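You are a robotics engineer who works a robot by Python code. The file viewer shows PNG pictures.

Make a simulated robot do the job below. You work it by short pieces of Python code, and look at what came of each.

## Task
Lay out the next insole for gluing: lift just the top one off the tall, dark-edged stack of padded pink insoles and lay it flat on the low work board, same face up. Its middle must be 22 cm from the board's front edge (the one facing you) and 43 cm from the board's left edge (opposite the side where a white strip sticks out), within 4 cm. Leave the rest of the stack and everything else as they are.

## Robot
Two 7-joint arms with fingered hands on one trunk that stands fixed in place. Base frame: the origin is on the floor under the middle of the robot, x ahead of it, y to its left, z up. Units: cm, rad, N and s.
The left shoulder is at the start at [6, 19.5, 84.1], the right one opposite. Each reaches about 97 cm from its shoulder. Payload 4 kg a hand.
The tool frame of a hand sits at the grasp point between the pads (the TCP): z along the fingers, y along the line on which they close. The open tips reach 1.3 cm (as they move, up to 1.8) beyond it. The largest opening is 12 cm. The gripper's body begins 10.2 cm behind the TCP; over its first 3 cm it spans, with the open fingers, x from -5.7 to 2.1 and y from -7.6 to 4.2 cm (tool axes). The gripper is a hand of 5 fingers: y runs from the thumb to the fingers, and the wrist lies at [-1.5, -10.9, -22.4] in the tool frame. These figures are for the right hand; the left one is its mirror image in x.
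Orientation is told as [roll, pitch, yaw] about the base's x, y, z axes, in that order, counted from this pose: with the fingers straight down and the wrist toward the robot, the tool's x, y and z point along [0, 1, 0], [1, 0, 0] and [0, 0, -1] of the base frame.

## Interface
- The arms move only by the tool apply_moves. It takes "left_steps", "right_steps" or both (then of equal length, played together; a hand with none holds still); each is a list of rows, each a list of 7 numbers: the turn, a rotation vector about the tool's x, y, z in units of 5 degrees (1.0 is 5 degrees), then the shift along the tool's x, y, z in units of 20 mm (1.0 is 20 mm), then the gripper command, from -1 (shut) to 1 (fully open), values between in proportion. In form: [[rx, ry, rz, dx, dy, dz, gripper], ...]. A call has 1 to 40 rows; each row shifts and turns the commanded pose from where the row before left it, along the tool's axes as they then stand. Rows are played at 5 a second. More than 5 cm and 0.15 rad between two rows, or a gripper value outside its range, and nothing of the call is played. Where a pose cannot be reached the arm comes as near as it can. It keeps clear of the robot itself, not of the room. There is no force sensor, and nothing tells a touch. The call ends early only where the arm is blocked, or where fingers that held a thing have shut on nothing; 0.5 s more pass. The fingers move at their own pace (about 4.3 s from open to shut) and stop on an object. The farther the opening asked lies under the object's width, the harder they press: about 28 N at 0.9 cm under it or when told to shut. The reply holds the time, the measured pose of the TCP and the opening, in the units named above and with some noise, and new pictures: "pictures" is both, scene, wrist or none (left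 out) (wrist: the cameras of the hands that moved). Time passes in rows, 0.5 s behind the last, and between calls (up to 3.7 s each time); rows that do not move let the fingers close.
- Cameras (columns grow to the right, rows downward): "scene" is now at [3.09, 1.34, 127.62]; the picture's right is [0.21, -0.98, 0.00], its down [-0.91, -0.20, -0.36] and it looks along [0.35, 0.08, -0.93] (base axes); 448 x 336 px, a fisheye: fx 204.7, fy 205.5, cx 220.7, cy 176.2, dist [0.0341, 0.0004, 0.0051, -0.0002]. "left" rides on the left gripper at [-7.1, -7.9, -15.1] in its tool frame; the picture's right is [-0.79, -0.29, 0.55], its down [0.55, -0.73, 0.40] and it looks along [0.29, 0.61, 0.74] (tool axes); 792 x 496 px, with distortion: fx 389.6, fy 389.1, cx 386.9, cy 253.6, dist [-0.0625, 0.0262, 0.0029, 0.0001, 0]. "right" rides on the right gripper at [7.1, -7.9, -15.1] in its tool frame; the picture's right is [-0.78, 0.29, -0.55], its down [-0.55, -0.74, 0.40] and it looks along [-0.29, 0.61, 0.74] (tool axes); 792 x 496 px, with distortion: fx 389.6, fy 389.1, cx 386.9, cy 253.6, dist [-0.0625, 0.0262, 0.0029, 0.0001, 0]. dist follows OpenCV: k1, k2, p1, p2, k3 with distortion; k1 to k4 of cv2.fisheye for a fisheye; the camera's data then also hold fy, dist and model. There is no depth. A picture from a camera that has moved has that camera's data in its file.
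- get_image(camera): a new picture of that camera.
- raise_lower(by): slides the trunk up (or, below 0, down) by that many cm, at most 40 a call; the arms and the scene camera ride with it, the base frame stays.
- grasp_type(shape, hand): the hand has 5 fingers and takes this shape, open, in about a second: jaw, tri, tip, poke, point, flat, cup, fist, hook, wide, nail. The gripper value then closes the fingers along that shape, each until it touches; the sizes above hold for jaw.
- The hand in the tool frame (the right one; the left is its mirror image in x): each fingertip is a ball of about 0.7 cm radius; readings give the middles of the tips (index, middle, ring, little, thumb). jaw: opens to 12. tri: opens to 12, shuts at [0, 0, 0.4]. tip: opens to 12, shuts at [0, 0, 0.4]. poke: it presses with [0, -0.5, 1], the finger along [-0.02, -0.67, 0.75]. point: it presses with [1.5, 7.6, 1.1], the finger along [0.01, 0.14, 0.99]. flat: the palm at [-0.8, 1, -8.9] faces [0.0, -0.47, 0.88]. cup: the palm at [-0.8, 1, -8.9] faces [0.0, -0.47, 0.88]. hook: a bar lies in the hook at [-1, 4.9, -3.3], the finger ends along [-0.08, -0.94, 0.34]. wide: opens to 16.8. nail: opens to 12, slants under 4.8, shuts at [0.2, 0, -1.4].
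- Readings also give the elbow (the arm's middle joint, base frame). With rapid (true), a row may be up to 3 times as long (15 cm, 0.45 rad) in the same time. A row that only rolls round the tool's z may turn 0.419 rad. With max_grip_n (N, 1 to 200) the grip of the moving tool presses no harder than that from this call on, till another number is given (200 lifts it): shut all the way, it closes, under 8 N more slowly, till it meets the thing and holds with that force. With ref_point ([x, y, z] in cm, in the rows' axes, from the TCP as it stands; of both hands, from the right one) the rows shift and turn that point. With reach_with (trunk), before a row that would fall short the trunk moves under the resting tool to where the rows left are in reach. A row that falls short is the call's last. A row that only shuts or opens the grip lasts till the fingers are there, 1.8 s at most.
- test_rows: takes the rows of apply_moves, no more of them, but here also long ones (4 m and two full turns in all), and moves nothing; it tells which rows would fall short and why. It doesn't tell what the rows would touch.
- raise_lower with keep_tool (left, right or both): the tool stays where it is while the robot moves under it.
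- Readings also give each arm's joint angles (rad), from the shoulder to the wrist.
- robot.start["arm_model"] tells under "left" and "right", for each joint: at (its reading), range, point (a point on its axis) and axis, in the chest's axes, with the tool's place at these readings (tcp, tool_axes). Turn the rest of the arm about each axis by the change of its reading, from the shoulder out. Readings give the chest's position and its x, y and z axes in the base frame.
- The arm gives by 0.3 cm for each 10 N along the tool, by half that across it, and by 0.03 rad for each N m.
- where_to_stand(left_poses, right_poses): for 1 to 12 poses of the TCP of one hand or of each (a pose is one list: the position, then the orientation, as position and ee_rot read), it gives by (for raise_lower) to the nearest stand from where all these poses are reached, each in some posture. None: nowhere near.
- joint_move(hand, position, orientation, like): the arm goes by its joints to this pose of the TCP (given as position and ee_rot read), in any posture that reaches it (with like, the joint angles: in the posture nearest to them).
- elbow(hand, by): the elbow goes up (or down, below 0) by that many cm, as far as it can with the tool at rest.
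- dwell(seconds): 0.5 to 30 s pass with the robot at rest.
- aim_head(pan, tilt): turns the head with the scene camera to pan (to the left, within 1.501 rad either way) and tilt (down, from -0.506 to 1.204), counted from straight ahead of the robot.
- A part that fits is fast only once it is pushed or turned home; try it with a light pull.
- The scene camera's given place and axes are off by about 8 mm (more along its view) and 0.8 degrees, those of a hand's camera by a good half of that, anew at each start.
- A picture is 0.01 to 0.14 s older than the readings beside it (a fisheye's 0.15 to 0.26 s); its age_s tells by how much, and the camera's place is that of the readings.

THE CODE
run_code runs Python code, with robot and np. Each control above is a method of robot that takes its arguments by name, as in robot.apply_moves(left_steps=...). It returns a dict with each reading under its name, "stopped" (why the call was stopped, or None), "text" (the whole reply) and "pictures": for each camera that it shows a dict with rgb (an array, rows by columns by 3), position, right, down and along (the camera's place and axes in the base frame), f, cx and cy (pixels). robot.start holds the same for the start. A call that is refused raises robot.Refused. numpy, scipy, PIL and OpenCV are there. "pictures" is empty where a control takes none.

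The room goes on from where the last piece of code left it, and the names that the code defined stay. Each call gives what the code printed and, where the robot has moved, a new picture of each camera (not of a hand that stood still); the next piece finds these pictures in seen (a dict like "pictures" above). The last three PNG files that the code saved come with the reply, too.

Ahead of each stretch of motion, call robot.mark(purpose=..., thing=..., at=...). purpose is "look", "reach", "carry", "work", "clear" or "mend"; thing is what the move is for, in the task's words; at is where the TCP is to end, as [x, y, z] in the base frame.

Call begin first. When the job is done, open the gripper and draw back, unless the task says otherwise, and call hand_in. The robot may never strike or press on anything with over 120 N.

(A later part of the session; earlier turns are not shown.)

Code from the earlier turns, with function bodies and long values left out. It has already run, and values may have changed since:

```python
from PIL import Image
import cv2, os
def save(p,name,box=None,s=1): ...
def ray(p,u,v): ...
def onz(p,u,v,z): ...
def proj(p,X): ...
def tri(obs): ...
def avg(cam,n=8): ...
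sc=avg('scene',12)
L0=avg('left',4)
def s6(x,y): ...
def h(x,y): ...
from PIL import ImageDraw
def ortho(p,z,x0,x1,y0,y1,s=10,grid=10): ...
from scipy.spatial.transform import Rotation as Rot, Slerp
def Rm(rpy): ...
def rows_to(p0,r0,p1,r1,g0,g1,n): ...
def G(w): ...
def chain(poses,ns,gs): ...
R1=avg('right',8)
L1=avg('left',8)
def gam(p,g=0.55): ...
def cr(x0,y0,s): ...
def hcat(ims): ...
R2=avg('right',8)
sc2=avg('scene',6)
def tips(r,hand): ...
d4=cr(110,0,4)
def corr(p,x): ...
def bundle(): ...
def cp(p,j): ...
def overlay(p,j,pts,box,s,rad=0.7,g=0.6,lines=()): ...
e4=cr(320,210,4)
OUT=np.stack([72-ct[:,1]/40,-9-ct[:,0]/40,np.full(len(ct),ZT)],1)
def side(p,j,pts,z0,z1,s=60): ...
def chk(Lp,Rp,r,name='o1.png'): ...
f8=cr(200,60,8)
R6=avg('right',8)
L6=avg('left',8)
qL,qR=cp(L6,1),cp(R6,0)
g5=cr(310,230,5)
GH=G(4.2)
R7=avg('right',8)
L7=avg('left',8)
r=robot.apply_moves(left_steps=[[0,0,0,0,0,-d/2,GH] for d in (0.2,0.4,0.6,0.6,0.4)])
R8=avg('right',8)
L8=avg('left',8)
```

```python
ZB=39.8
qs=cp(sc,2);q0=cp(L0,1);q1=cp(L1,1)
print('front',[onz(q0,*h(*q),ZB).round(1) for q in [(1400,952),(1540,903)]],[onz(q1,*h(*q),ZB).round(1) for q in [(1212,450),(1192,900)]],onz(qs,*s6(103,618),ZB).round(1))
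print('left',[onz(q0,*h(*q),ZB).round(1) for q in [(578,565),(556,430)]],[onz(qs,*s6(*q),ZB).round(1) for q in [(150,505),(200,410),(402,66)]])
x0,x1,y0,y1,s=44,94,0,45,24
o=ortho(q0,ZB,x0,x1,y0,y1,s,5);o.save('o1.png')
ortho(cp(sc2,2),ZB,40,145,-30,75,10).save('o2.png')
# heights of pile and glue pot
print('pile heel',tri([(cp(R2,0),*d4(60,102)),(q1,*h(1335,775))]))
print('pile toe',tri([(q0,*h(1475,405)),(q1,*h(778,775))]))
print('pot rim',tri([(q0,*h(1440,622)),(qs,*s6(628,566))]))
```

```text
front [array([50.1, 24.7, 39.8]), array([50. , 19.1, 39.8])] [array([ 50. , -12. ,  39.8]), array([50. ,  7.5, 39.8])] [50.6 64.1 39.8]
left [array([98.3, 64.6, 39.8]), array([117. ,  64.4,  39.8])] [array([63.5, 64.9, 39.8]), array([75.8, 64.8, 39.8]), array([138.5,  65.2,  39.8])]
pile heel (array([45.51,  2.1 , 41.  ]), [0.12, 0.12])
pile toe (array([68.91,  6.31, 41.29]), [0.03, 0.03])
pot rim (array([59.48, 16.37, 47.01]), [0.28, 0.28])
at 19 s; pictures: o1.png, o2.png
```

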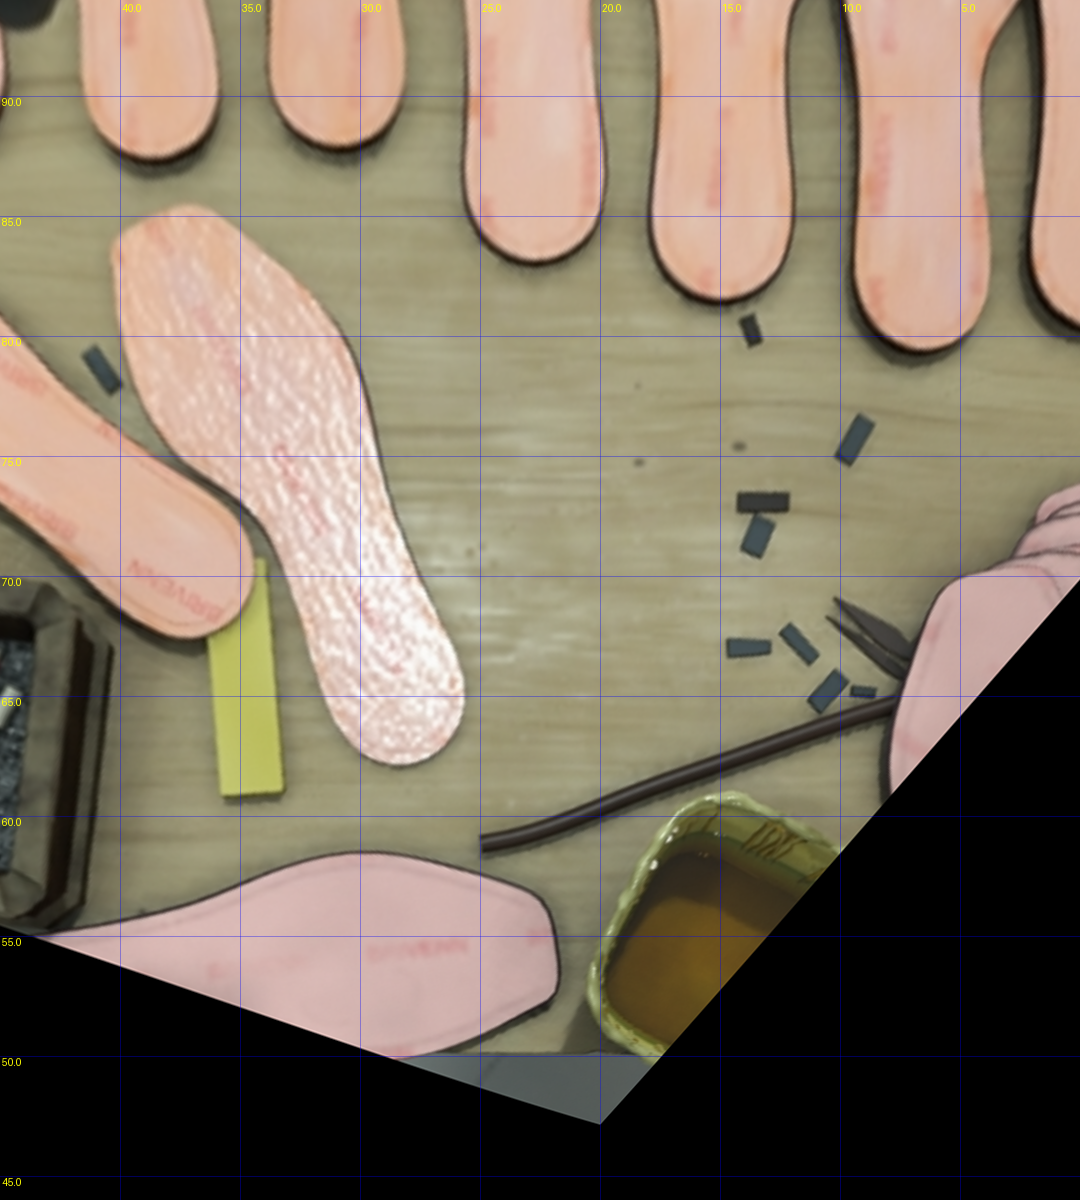

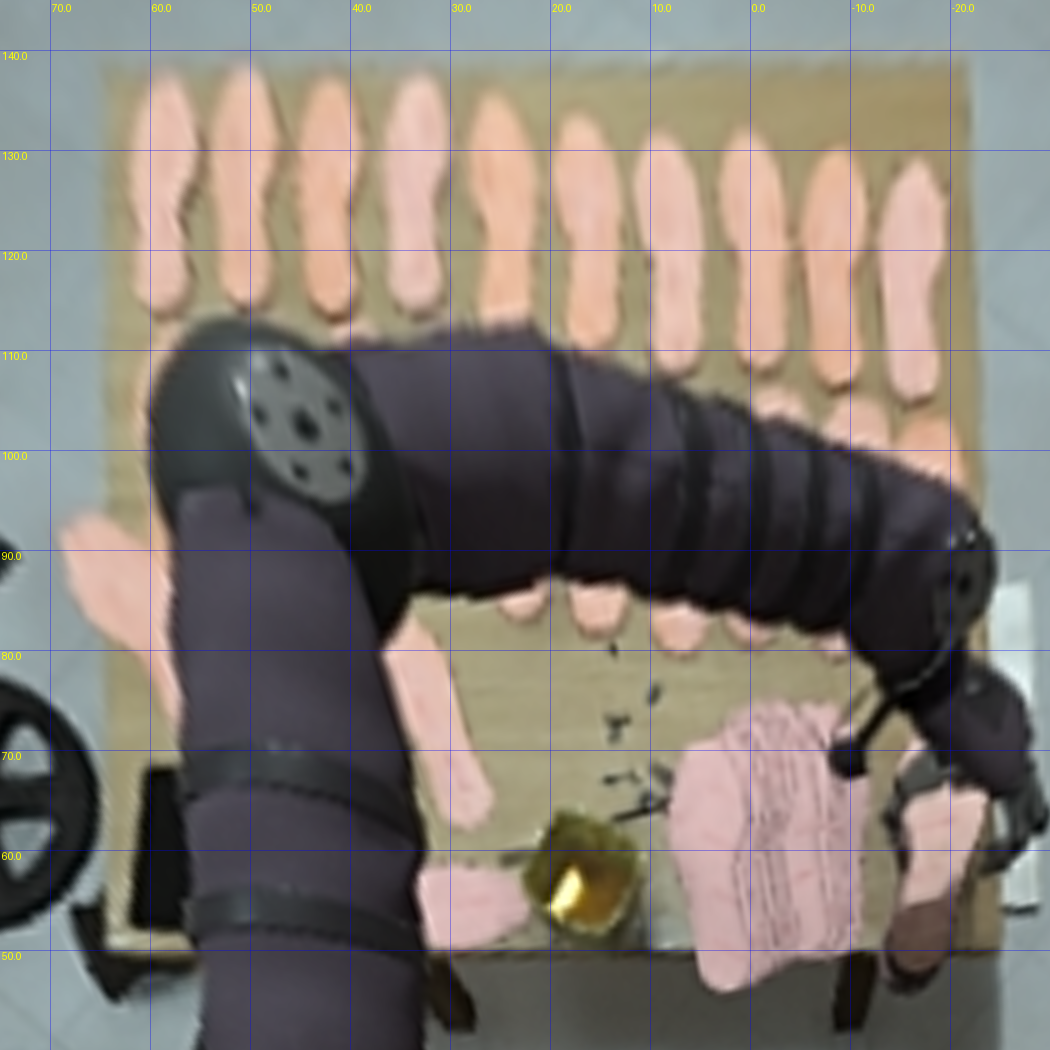

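```python
from scipy.ndimage import distance_transform_edt as edt, map_coordinates
o=ortho(q0,ZB,x0,x1,y0,y1,s,0);A=np.array(o).astype(int)
pink=(A[...,0]-A[...,1]>18)&(A[...,0]>170)
dark=(A.sum(2)<290)
pink=cv2.morphologyEx(pink.astype(np.uint8),cv2.MORPH_CLOSE,np.ones((25,25),np.uint8))>0
obs=(pink|dark).astype(np.uint8)
cv2.fillPoly(obs,[np.array([(372,420),(400,530),(430,610),(460,670),(464,710),(440,752),(400,765),(350,745),(325,690),(270,530)])],1)
D=(edt(1-obs)-edt(obs))/s
# outline, slightly grown on the right side, about its middle
MID=np.array([57.3,-17.0])
O=OUT[::8,:2].copy()
ax=np.interp(O[:,0],[45,55,69],[-15.3,-17.2,-17.8]);O[O[:,1]<ax,1]-=0.15
O-=MID
def place(cx,cy,a):
    c_,s_=np.cos(a),np.sin(a);return O@np.array([[c_,s_],[-s_,c_]])+[cx,cy]
def clear(P): return map_coordinates(D,[(x1-P[:,0])*s,(y1-P[:,1])*s],order=1,mode='nearest').min()
res=[]
for ad in range(-180,180,2):
    for dx in np.arange(-3,3.01,.25):
        for dy in np.arange(-3,3.01,.25):
            if dx*dx+dy*dy<=9: res.append((clear(place(72+dx,21.7+dy,np.radians(ad))),ad,dx,dy))
res=np.array(res)
for lo in range(-180,180,20):
    q=res[(res[:,1]>=lo)&(res[:,1]<lo+20)];print(q[q[:,0].argmax()].round(2))
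q=res[abs(res[:,1])<90];b1=q[q[:,0].argmax()];q=res[abs(res[:,1])>=90];b2=q[q[:,0].argmax()]
d=ImageDraw.Draw(o)
for b_,col in((b1,(0,0,255)),(b2,(255,0,0))):
    P=place(72+b_[2],21.7+b_[3],np.radians(b_[1]));d.line([((y1-y)*s,(x1-x)*s) for x,y in P],fill=col,width=2)
u,v=(y1-21.7)*s,(x1-72)*s;d.ellipse([u-4*s,v-4*s,u+4*s,v+4*s],outline=(0,255,0))
o.save('o1.png')
```

```text
[  -0.19 -180.      0.     -0.5 ]
[   0.65 -144.      0.75    1.25]
[   0.45 -140.      2.25    1.5 ]
[  -0.26 -118.      1.75   -1.75]
[  -1.53 -100.      0.     -3.  ]
[ -2.5  -68.    -2.75  -0.5 ]
[ -2.5  -44.     0.25   1.25]
[ -0.37 -22.    -1.    -2.75]
[-0.15 -2.    0.   -0.5 ]
[-1.0e-02  1.8e+01  2.5e-01  2.5e+00]
[ 0.38 34.    1.5   1.  ]
[ 0.23 48.    1.5  -0.5 ]
[-0.3  60.    2.   -1.75]
[-1.5  80.    1.   -2.75]
[ -2.4  100.     1.    -2.75]
[ -2.09 138.     1.    -2.75]
[ -0.24 158.    -1.25  -2.5 ]
[ -0.22 178.     0.    -0.5 ]
at 19 s; pictures: o1.png
```

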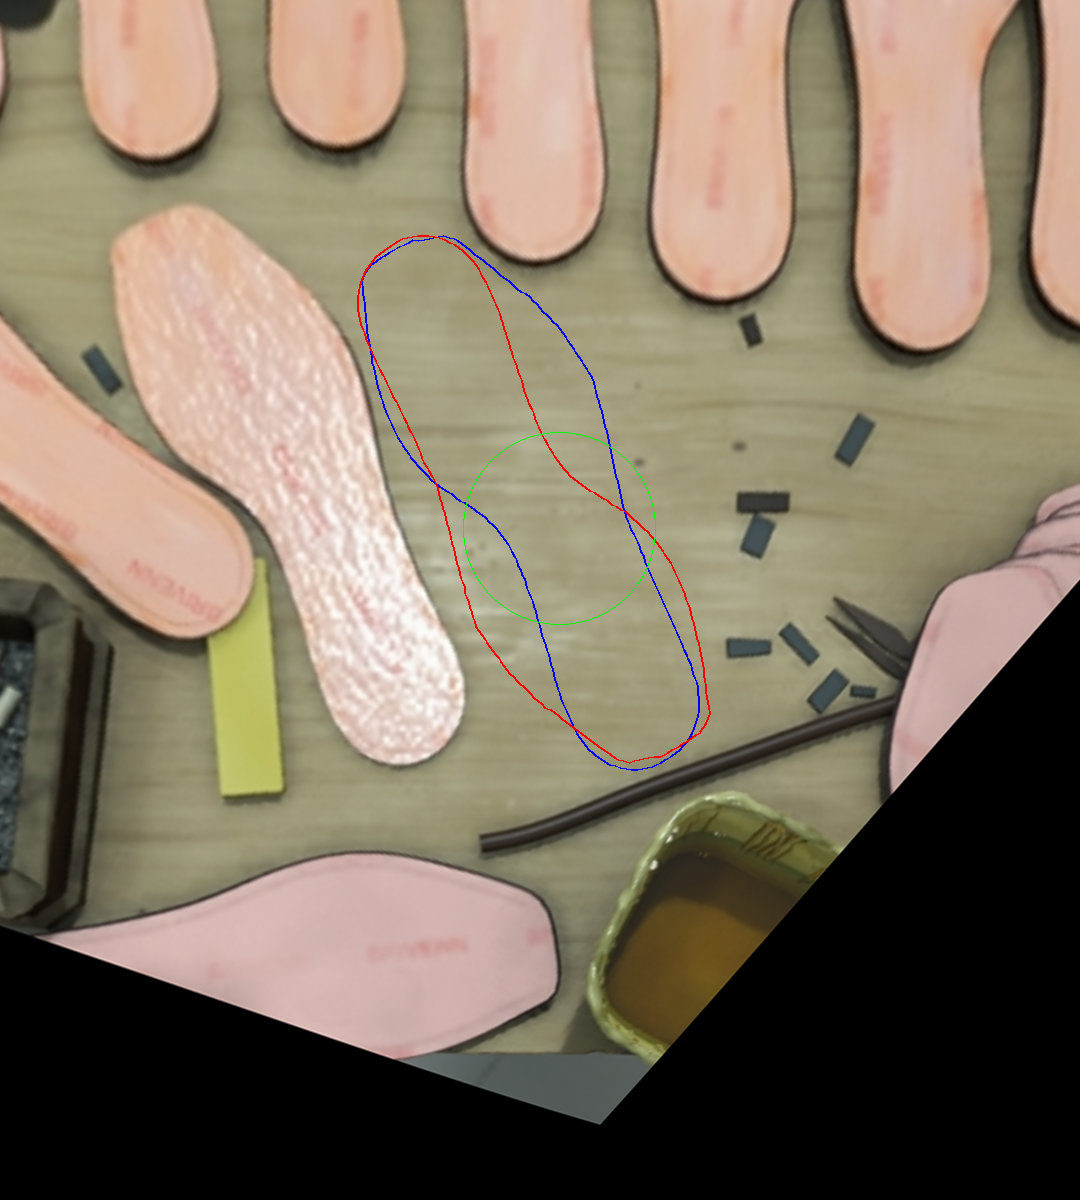

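```python
def path_rows(p0,r0,Ps,Rs,gs):
    rows=[];pp=np.array(p0,float);Rp=Rm(r0)
    for pn,rn,g in zip(Ps,Rs,gs):
        Rn=Rm(rn);rv=Rot.from_matrix(Rp.T@Rn).as_rotvec()
        rows.append([*map(float,np.degrees(rv)/5),*map(float,Rp.T@(pn-pp)/2),float(g)]);pp=np.array(pn);Rp=Rn
    return rows
from math import comb
def bez(C_,t):
    C_=np.array(C_,float);n=len(C_)-1
    return sum(comb(n,i)*t**i*(1-t)**(n-i)*C_[i] for i in range(n+1))
YP=-1.82+np.radians(34);PT=np.array([72.85,21.95,43.2])
n=20;ts=np.arange(1,n+1)/n;ts=0.75*(3*ts**2-2*ts**3)+0.25*ts
p0=r['left_position'];e0=np.array(r['left_ee_rot'])
Ps=[bez([p0,[60,-16,53],[72,0,52],[73.5,22,54],PT],t) for t in ts]
Rs=[e0+(np.array([0,0,YP])-e0)*min(1,t/0.92) for t in ts]
ls=path_rows(p0,e0,Ps,Rs,[GH]*n)
print(np.round(Ps,1).tolist())
tt=robot.test_rows(left_steps=ls)['text'];print(tt)
if tt.startswith('every row'):
    robot.mark(purpose='carry',thing='top insole',at=PT.tolist())
    r=robot.apply_moves(left_steps=ls);print(r['text'])
    r9=r;L9=avg('left',8);R9=avg('right',8);sc9=avg('scene',10)
    save(gam(L9,.7),'l.png',None,2)
    save(sc9,'sc.png',(160,60,280,160),9)
    save(gam(R9,.7),'r.png',(210,0,400,130),7)
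```

```text
[[56.6, -17.4, 48.7], [57.1, -17.0, 49.2], [57.9, -16.4, 49.7], [58.9, -15.4, 50.3], [60.2, -13.8, 50.8], [61.7, -11.7, 51.3], [63.4, -9.0, 51.6], [65.1, -5.8, 51.9], [66.9, -2.1, 52.0], [68.5, 1.8, 52.0], [69.8, 5.7, 51.8], [71.0, 9.6, 51.4], [71.8, 13.0, 50.7], [72.4, 16.0, 49.9], [72.7, 18.3, 48.8], [72.9, 20.0, 47.6], [73.0, 21.1, 46.3], [72.9, 21.7, 45.0], [72.9, 21.9, 44.0], [72.8, 22.0, 43.2]]
every row is in reach
left fingertips at the last pose, as now bent (base frame): [[73.0, 18.5, 42.8], [74.7, 19.0, 42.8], [74.8, 23.4, 51.2], [76.1, 23.9, 51.7], [71.5, 25.3, 42.9]]
t: 24.0
left_position: [72.76, 22.06, 43.17]
left_ee_rot: [0.001, 0.001, -1.227]
left_width: 5.34
left_shape: tri
left_fingertips: [[-0.88, 3.27, 0.56], [0.92, 3.35, 0.43], [2.39, -0.62, -7.9], [3.76, -0.65, -8.38], [-0.02, -3.62, 0.43]]
left_joint angles: [0.508, 1.393, 0.749, 0.93, -0.564, 0.85, -1.279]
left_elbow: [38.06, 34.7, 82.37]
right_position: [52.03, -39.96, 50.89]
right_ee_rot: [-0.002, -0.354, 0.95]
right_width: 12.0
right_shape: jaw
right_fingertips: [[0.59, 6.66, 0.43], [-1.12, 6.76, 0.49], [-2.84, 6.82, 0.1], [-4.32, 6.92, -1.78], [0.0, -6.67, 0.25]]
right_joint angles: [0.918, 0.768, 0.04, 1.826, -2.161, -0.895, 0.424]
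right_elbow: [22.29, -47.34, 98.15]
left joints allow a turn about the tool's z of: [0.349, -2.967]
trunk travel left (down, up): [-26.3, 32.7]
chest position: [0.16, -0.11, 84.1]
chest axes: [[1.0, 0.0, -0.0025], [0.0, 1.0, 0.0006], [0.0025, -0.0006, 1.0]]
head pan, tilt: [0.216, 1.201]
at 24 s; pictures: scene, left, l.png, sc.png, r.png
```

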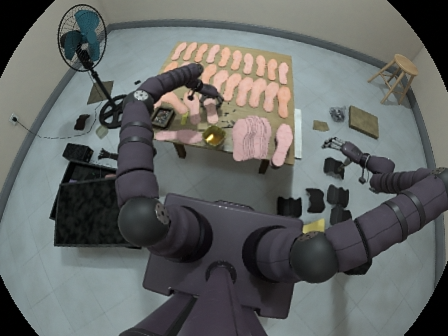

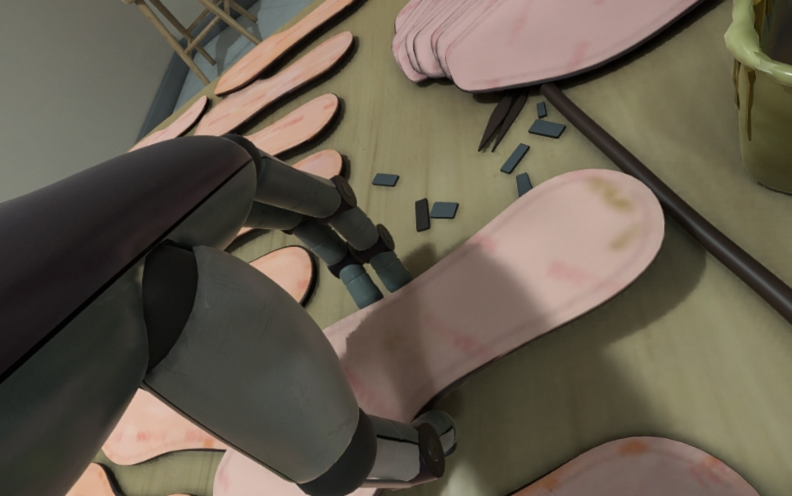

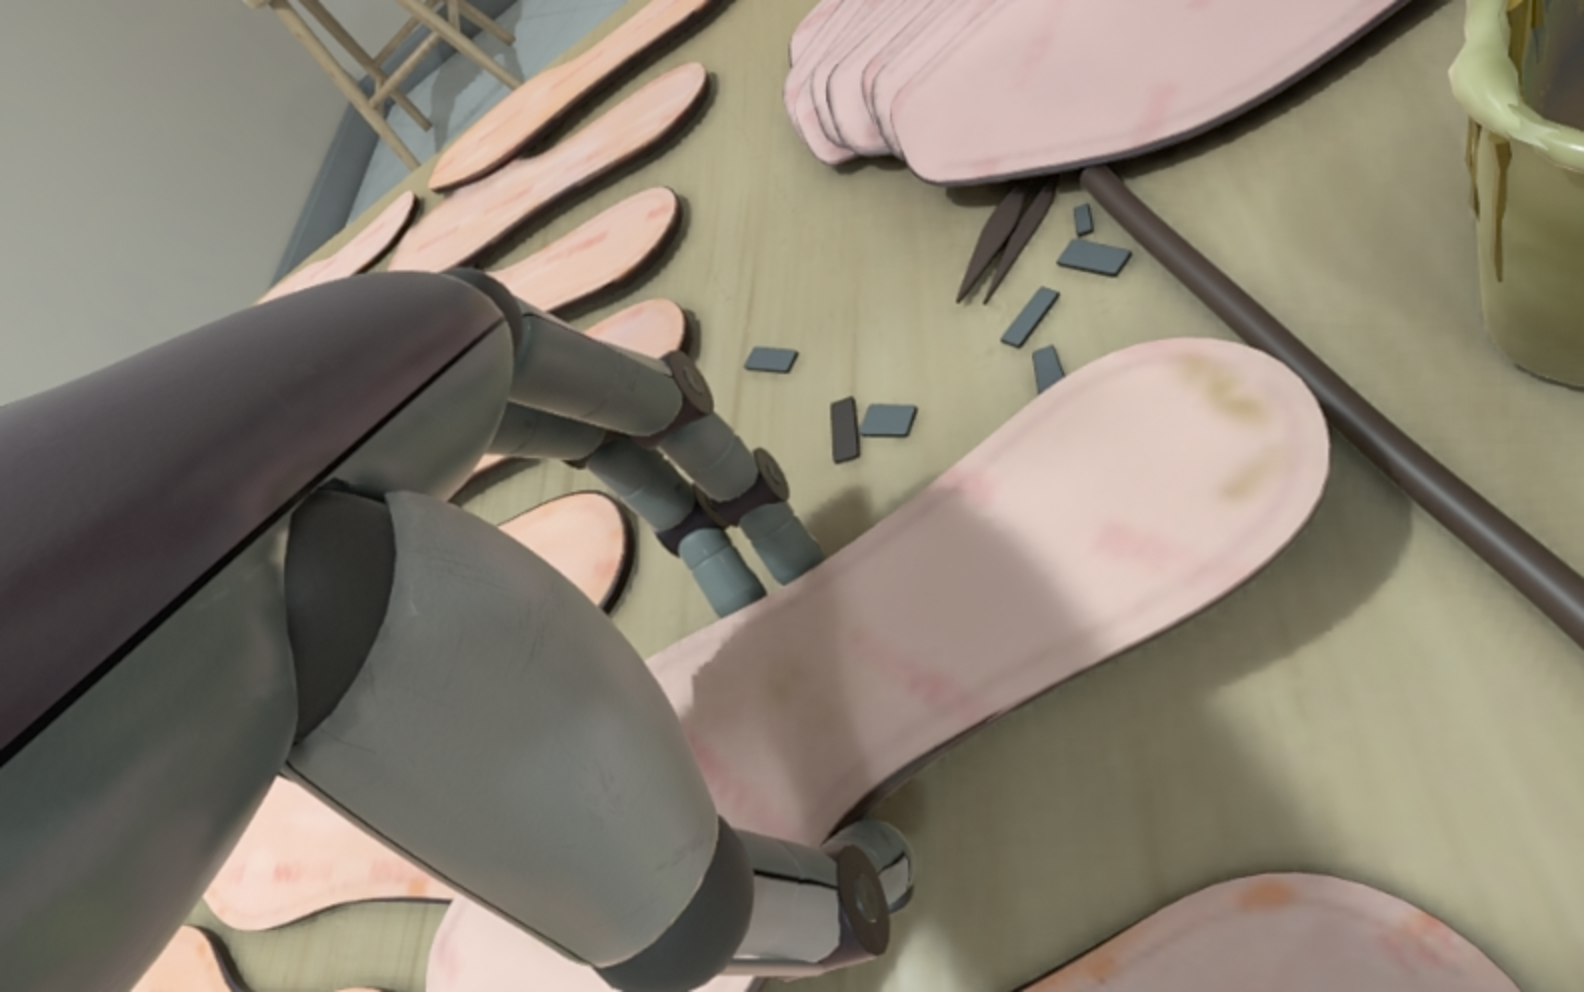

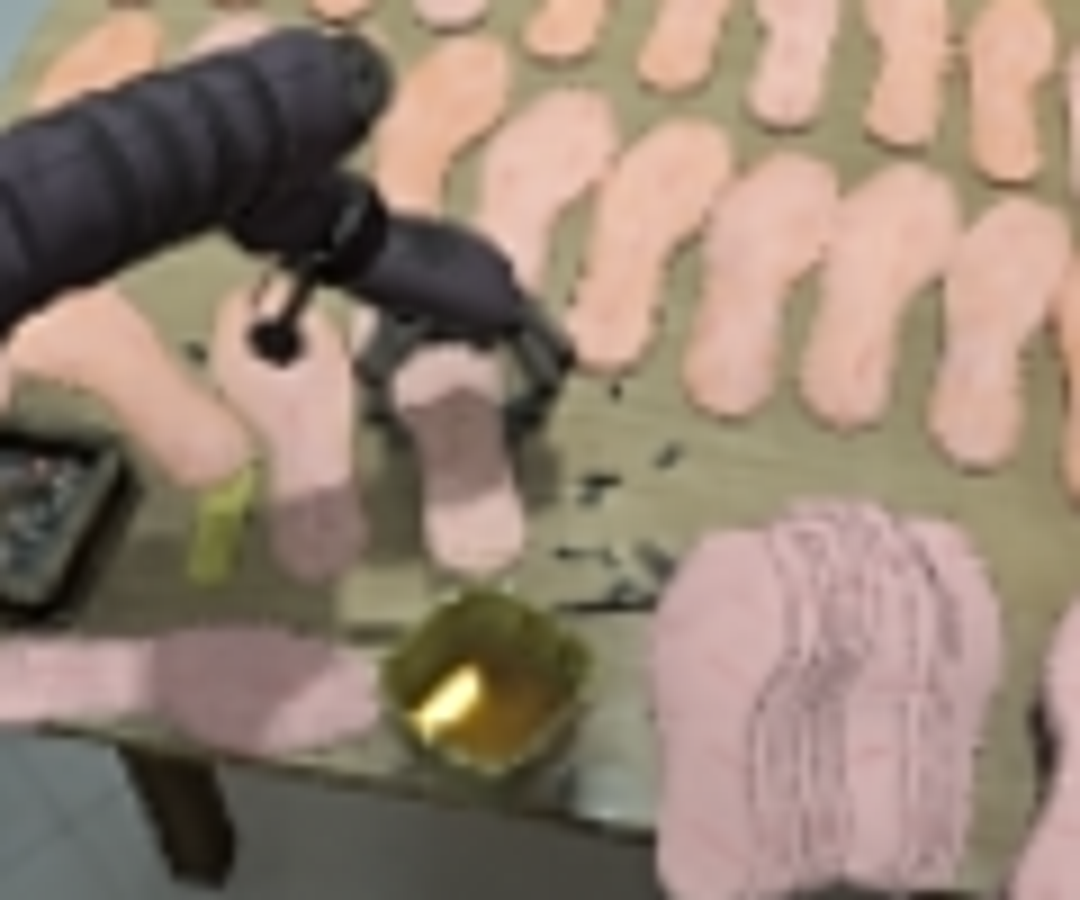

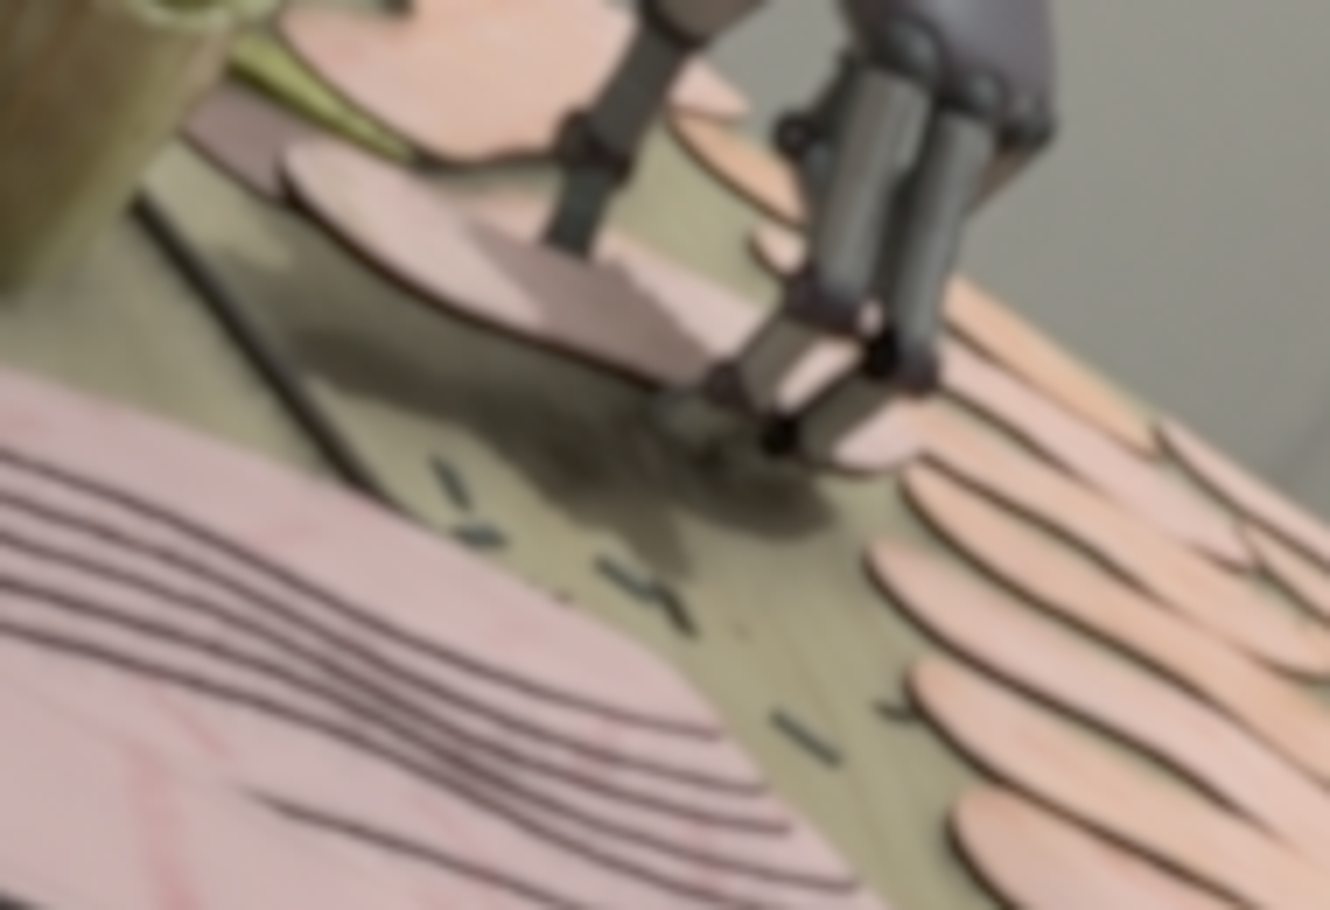

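```python
q9=cp(L9,1)
for nm,u9,u0 in [('s2',(771,359),(1321,371)),('s3',(845,429),(1290,438)),('s4',(889,420),(1303,459)),('s5',(1030,316),(1395,500)),('s6',(1094,257),(1448,516))]:
    print(nm,tri([(q9,*h(*u9)),(q0,*h(*u0))]),onz(q9,*h(*u9),ZB).round(2),onz(q0,*h(*u0),ZB).round(2))
def foot(r):
    a_=r['left_ee_rot'][2]+1.82;c_,s_=np.cos(a_),np.sin(a_)
    m=np.array(r['left_position'][:2])+np.array([[c_,-s_],[s_,c_]])@[0.99,0.22]
    return m,place(*m,a_)
m,P=foot(r);print(m,clear(P))
ims=[]
for q,z in((q0,ZB),(q9,ZB),(q9,r['left_position'][2]-0.2)):
    o=ortho(q,z,56,90,8,34,22,5);d=ImageDraw.Draw(o);d.line([((34-y)*22,(90-x)*22) for x,y in P],fill=(0,0,255));ims.append(o)
hcat(ims).save('o1.png')
```

```text
s2 (array([75.74,  9.35, 39.68]), [0.03, 0.03]) [75.7   9.45 39.8 ] [75.65  9.39 39.8 ]
s3 (array([73.23, 13.09, 39.5 ]), [0.0, 0.0]) [73.08 13.32 39.8 ] [73.09 13.18 39.8 ]
s4 (array([71.69, 13.43, 39.65]), [0.02, 0.02]) [71.65 13.54 39.8 ] [71.61 13.48 39.8 ]
s5 (array([67.18, 11.67, 39.73]), [0.01, 0.01]) [67.18 11.72 39.8 ] [67.15 11.69 39.8 ]
s6 (array([65.19, 10.51, 39.78]), [0.01, 0.01]) [65.18 10.54 39.8 ] [65.19 10.52 39.8 ]
[73.45802789 22.79570175] 0.3733669835946274
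at 24 s; pictures: o1.png
```

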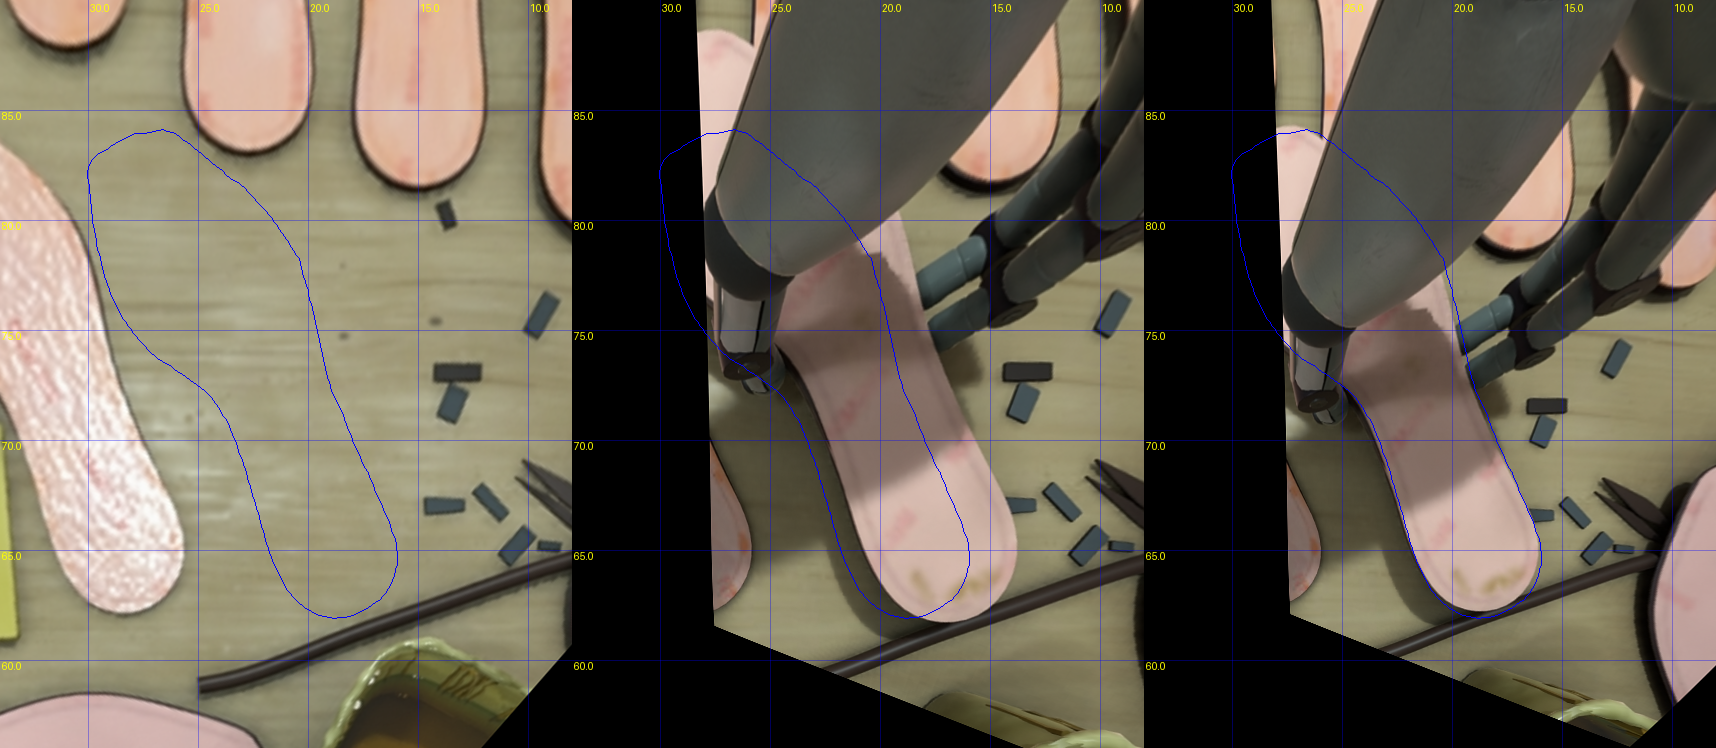

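```python
PD=[72.68,22.05,40.95]
robot.mark(purpose='carry',thing='top insole',at=PD)
p0=np.array(r['left_position'])
Ps=[p0+(np.array(PD)-p0)*t for t in (.25,.55,.78,.92,1,1)]
r=robot.apply_moves(left_steps=path_rows(p0,r['left_ee_rot'],Ps,[[0,0,YP]]*6,[GH]*6))
print(r['left_position'],r['left_ee_rot'],r['left_width'],r['stopped'])
m,P=foot(r);print(m,clear(P+[0.15,-0.05]))
if r['stopped'] is None and clear(P+[0.15,-0.05])>0.15:
    robot.mark(purpose='clear',thing='top insole',at=PD)
    r=robot.apply_moves(left_steps=[[0,0,0,0,0,0,G(w)] for w in (5.8,6.5,7.3)])
    print(r['left_position'],r['left_ee_rot'],r['left_width'],r['stopped'])
L10=avg('left',6);R10=avg('right',8)
save(gam(R10,.7),'r.png',(210,0,400,130),7)
o=ortho(cp(L10,1),40.2,56,90,8,34,30,5);d=ImageDraw.Draw(o);d.line([((34-y)*30,(90-x)*30) for x,y in P],fill=(0,0,255));o.save('o1.png')
```

```text
[72.7, 21.94, 41.33] [0.001, -0.001, -1.225] 5.34 None
[73.39655509 22.67709634] 0.3488685466978291
[72.75, 21.91, 41.32] [0.0, -0.001, -1.224] 7.72 None
at 27 s; pictures: scene, left, r.png, o1.png
```

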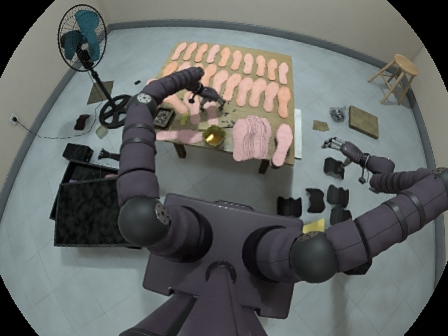

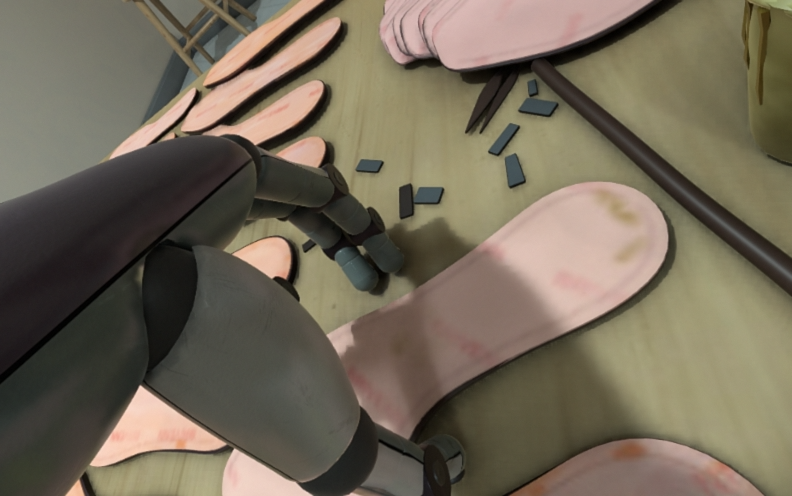

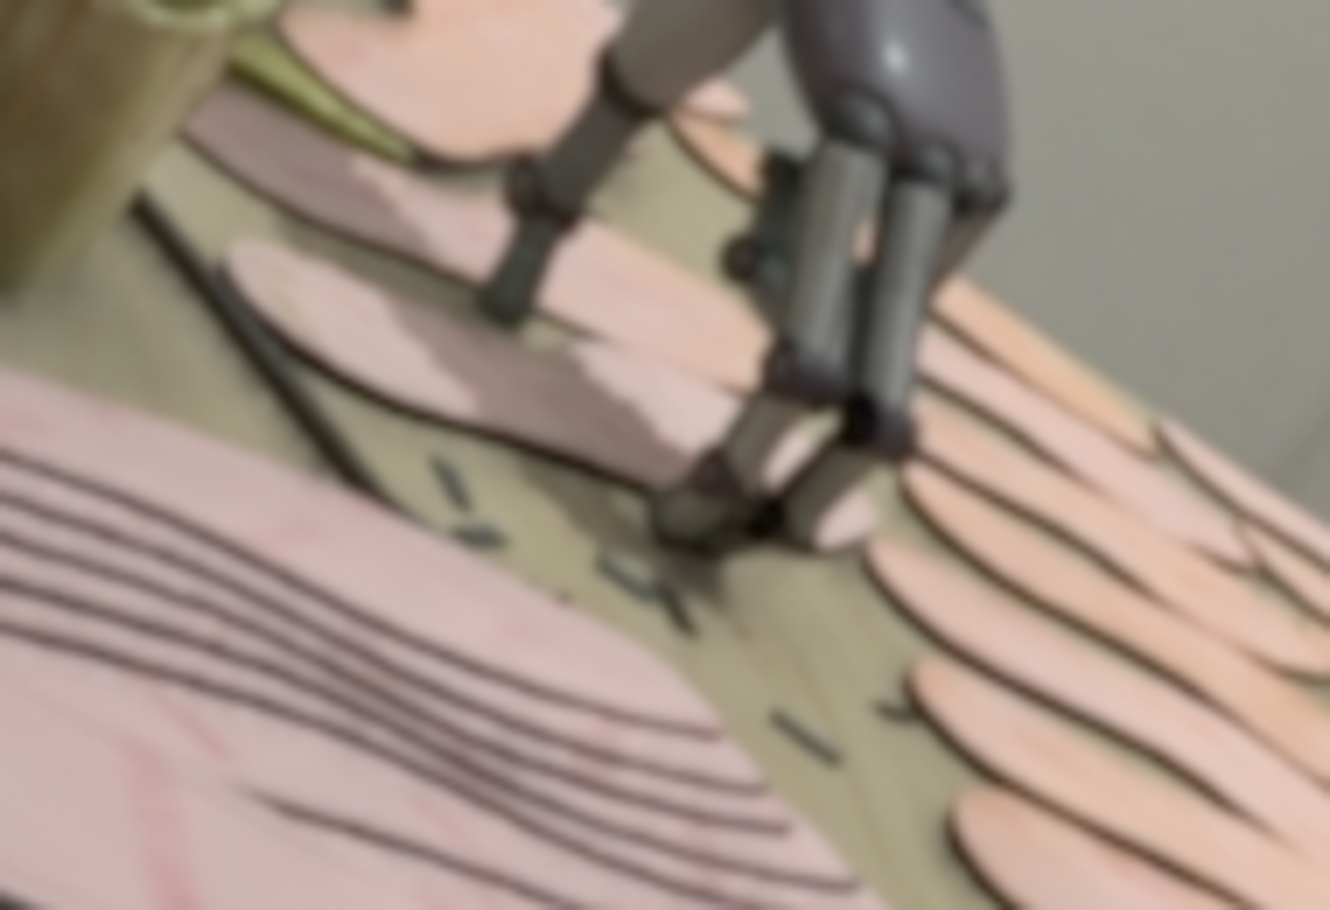

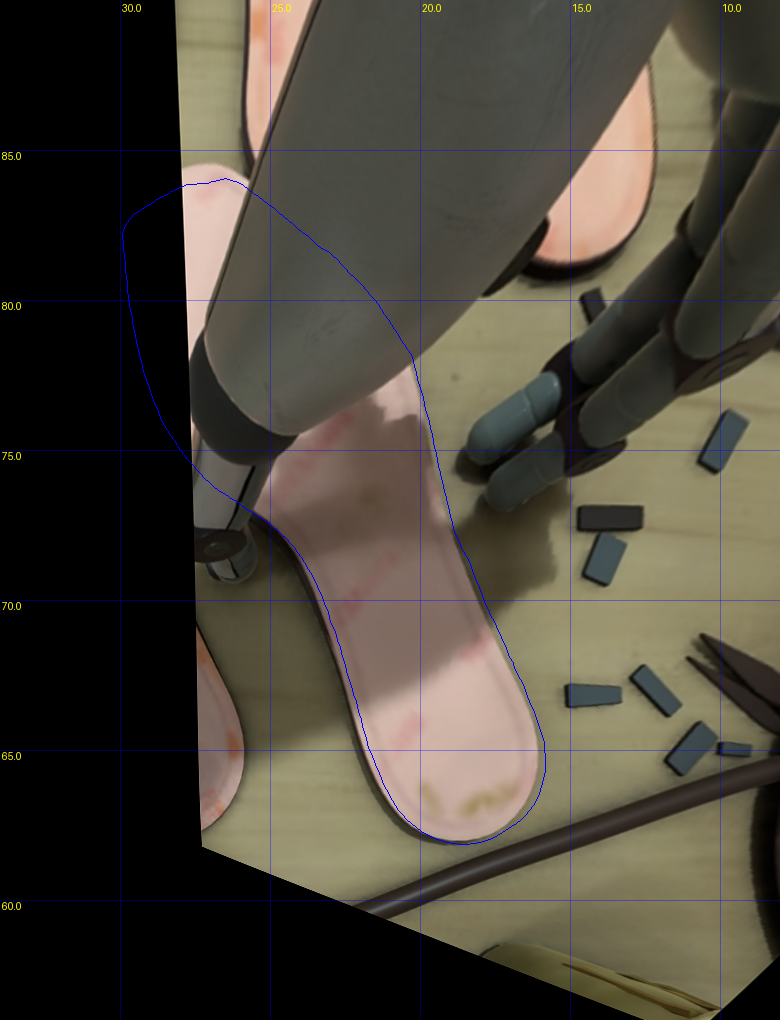

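```python
PE=[65,34,61]
robot.mark(purpose='clear',thing='top insole',at=PE)
n=11;ts=np.arange(1,n+1)/n;ts=0.5*(3*ts**2-2*ts**3)+0.5*ts
p0=np.array(r['left_position']);e0=np.array(r['left_ee_rot'])
Ps=[bez([p0,p0+[0,0,10],[71,25,58],PE],t) for t in ts]
k=np.clip((ts-0.15)/0.85,0,1)
Rs=[e0+(np.array([0,0,-0.3])-e0)*t for t in k]
r=robot.apply_moves(left_steps=path_rows(p0,e0,Ps,Rs,[G(7.7)+(1-G(7.7))*t for t in k]))
print(r['text'])
L11=avg('left',6);R11=avg('right',8);sc11=avg('scene',10)
hcat([ortho(q,40.2,50,92,2,42,20,5) for q in (q0,cp(L11,1))]).save('o1.png')
hcat([Image.fromarray(gam(p,.6).astype(np.uint8)).crop((110,0,400,260)).resize((870,780),Image.BICUBIC) for p in (R1,R11)]).save('r.png')
hcat([Image.fromarray(p['rgb'].astype(np.uint8)).crop((110,30,330,190)).resize((880,640),Image.BICUBIC) for p in (sc,sc11)]).save('sc.png')
```

```text
t: 30.2
left_position: [64.91, 34.0, 60.89]
left_ee_rot: [-0.005, 0.005, -0.298]
left_width: 11.85
left_shape: tri
left_fingertips: [[-0.93, 6.74, 0.42], [0.73, 6.66, 0.49], [2.33, -1.01, -6.62], [3.67, -1.01, -7.31], [-0.02, -6.73, 0.2]]
left_joint angles: [0.361, 0.595, 0.161, 1.754, -0.26, 0.183, -0.422]
left_elbow: [27.56, 35.74, 107.29]
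right_position: [52.03, -39.96, 50.9]
right_ee_rot: [-0.002, -0.354, 0.95]
right_width: 12.0
right_shape: jaw
right_fingertips: [[0.59, 6.66, 0.43], [-1.12, 6.76, 0.49], [-2.84, 6.82, 0.1], [-4.32, 6.92, -1.78], [0.0, -6.67, 0.25]]
right_joint angles: [0.918, 0.768, 0.04, 1.824, -2.161, -0.895, 0.426]
right_elbow: [22.77, -47.63, 98.26]
left joints allow a turn about the tool's z of: [2.269, -3.316]
trunk travel left (down, up): [-26.3, 32.7]
chest position: [0.12, -0.1, 84.1]
chest axes: [[1.0, 0.0, -0.002], [0.0, 1.0, 0.0005], [0.002, -0.0005, 1.0]]
head pan, tilt: [0.216, 1.201]
at 30 s; pictures: scene, left, o1.png, r.png, sc.png
```

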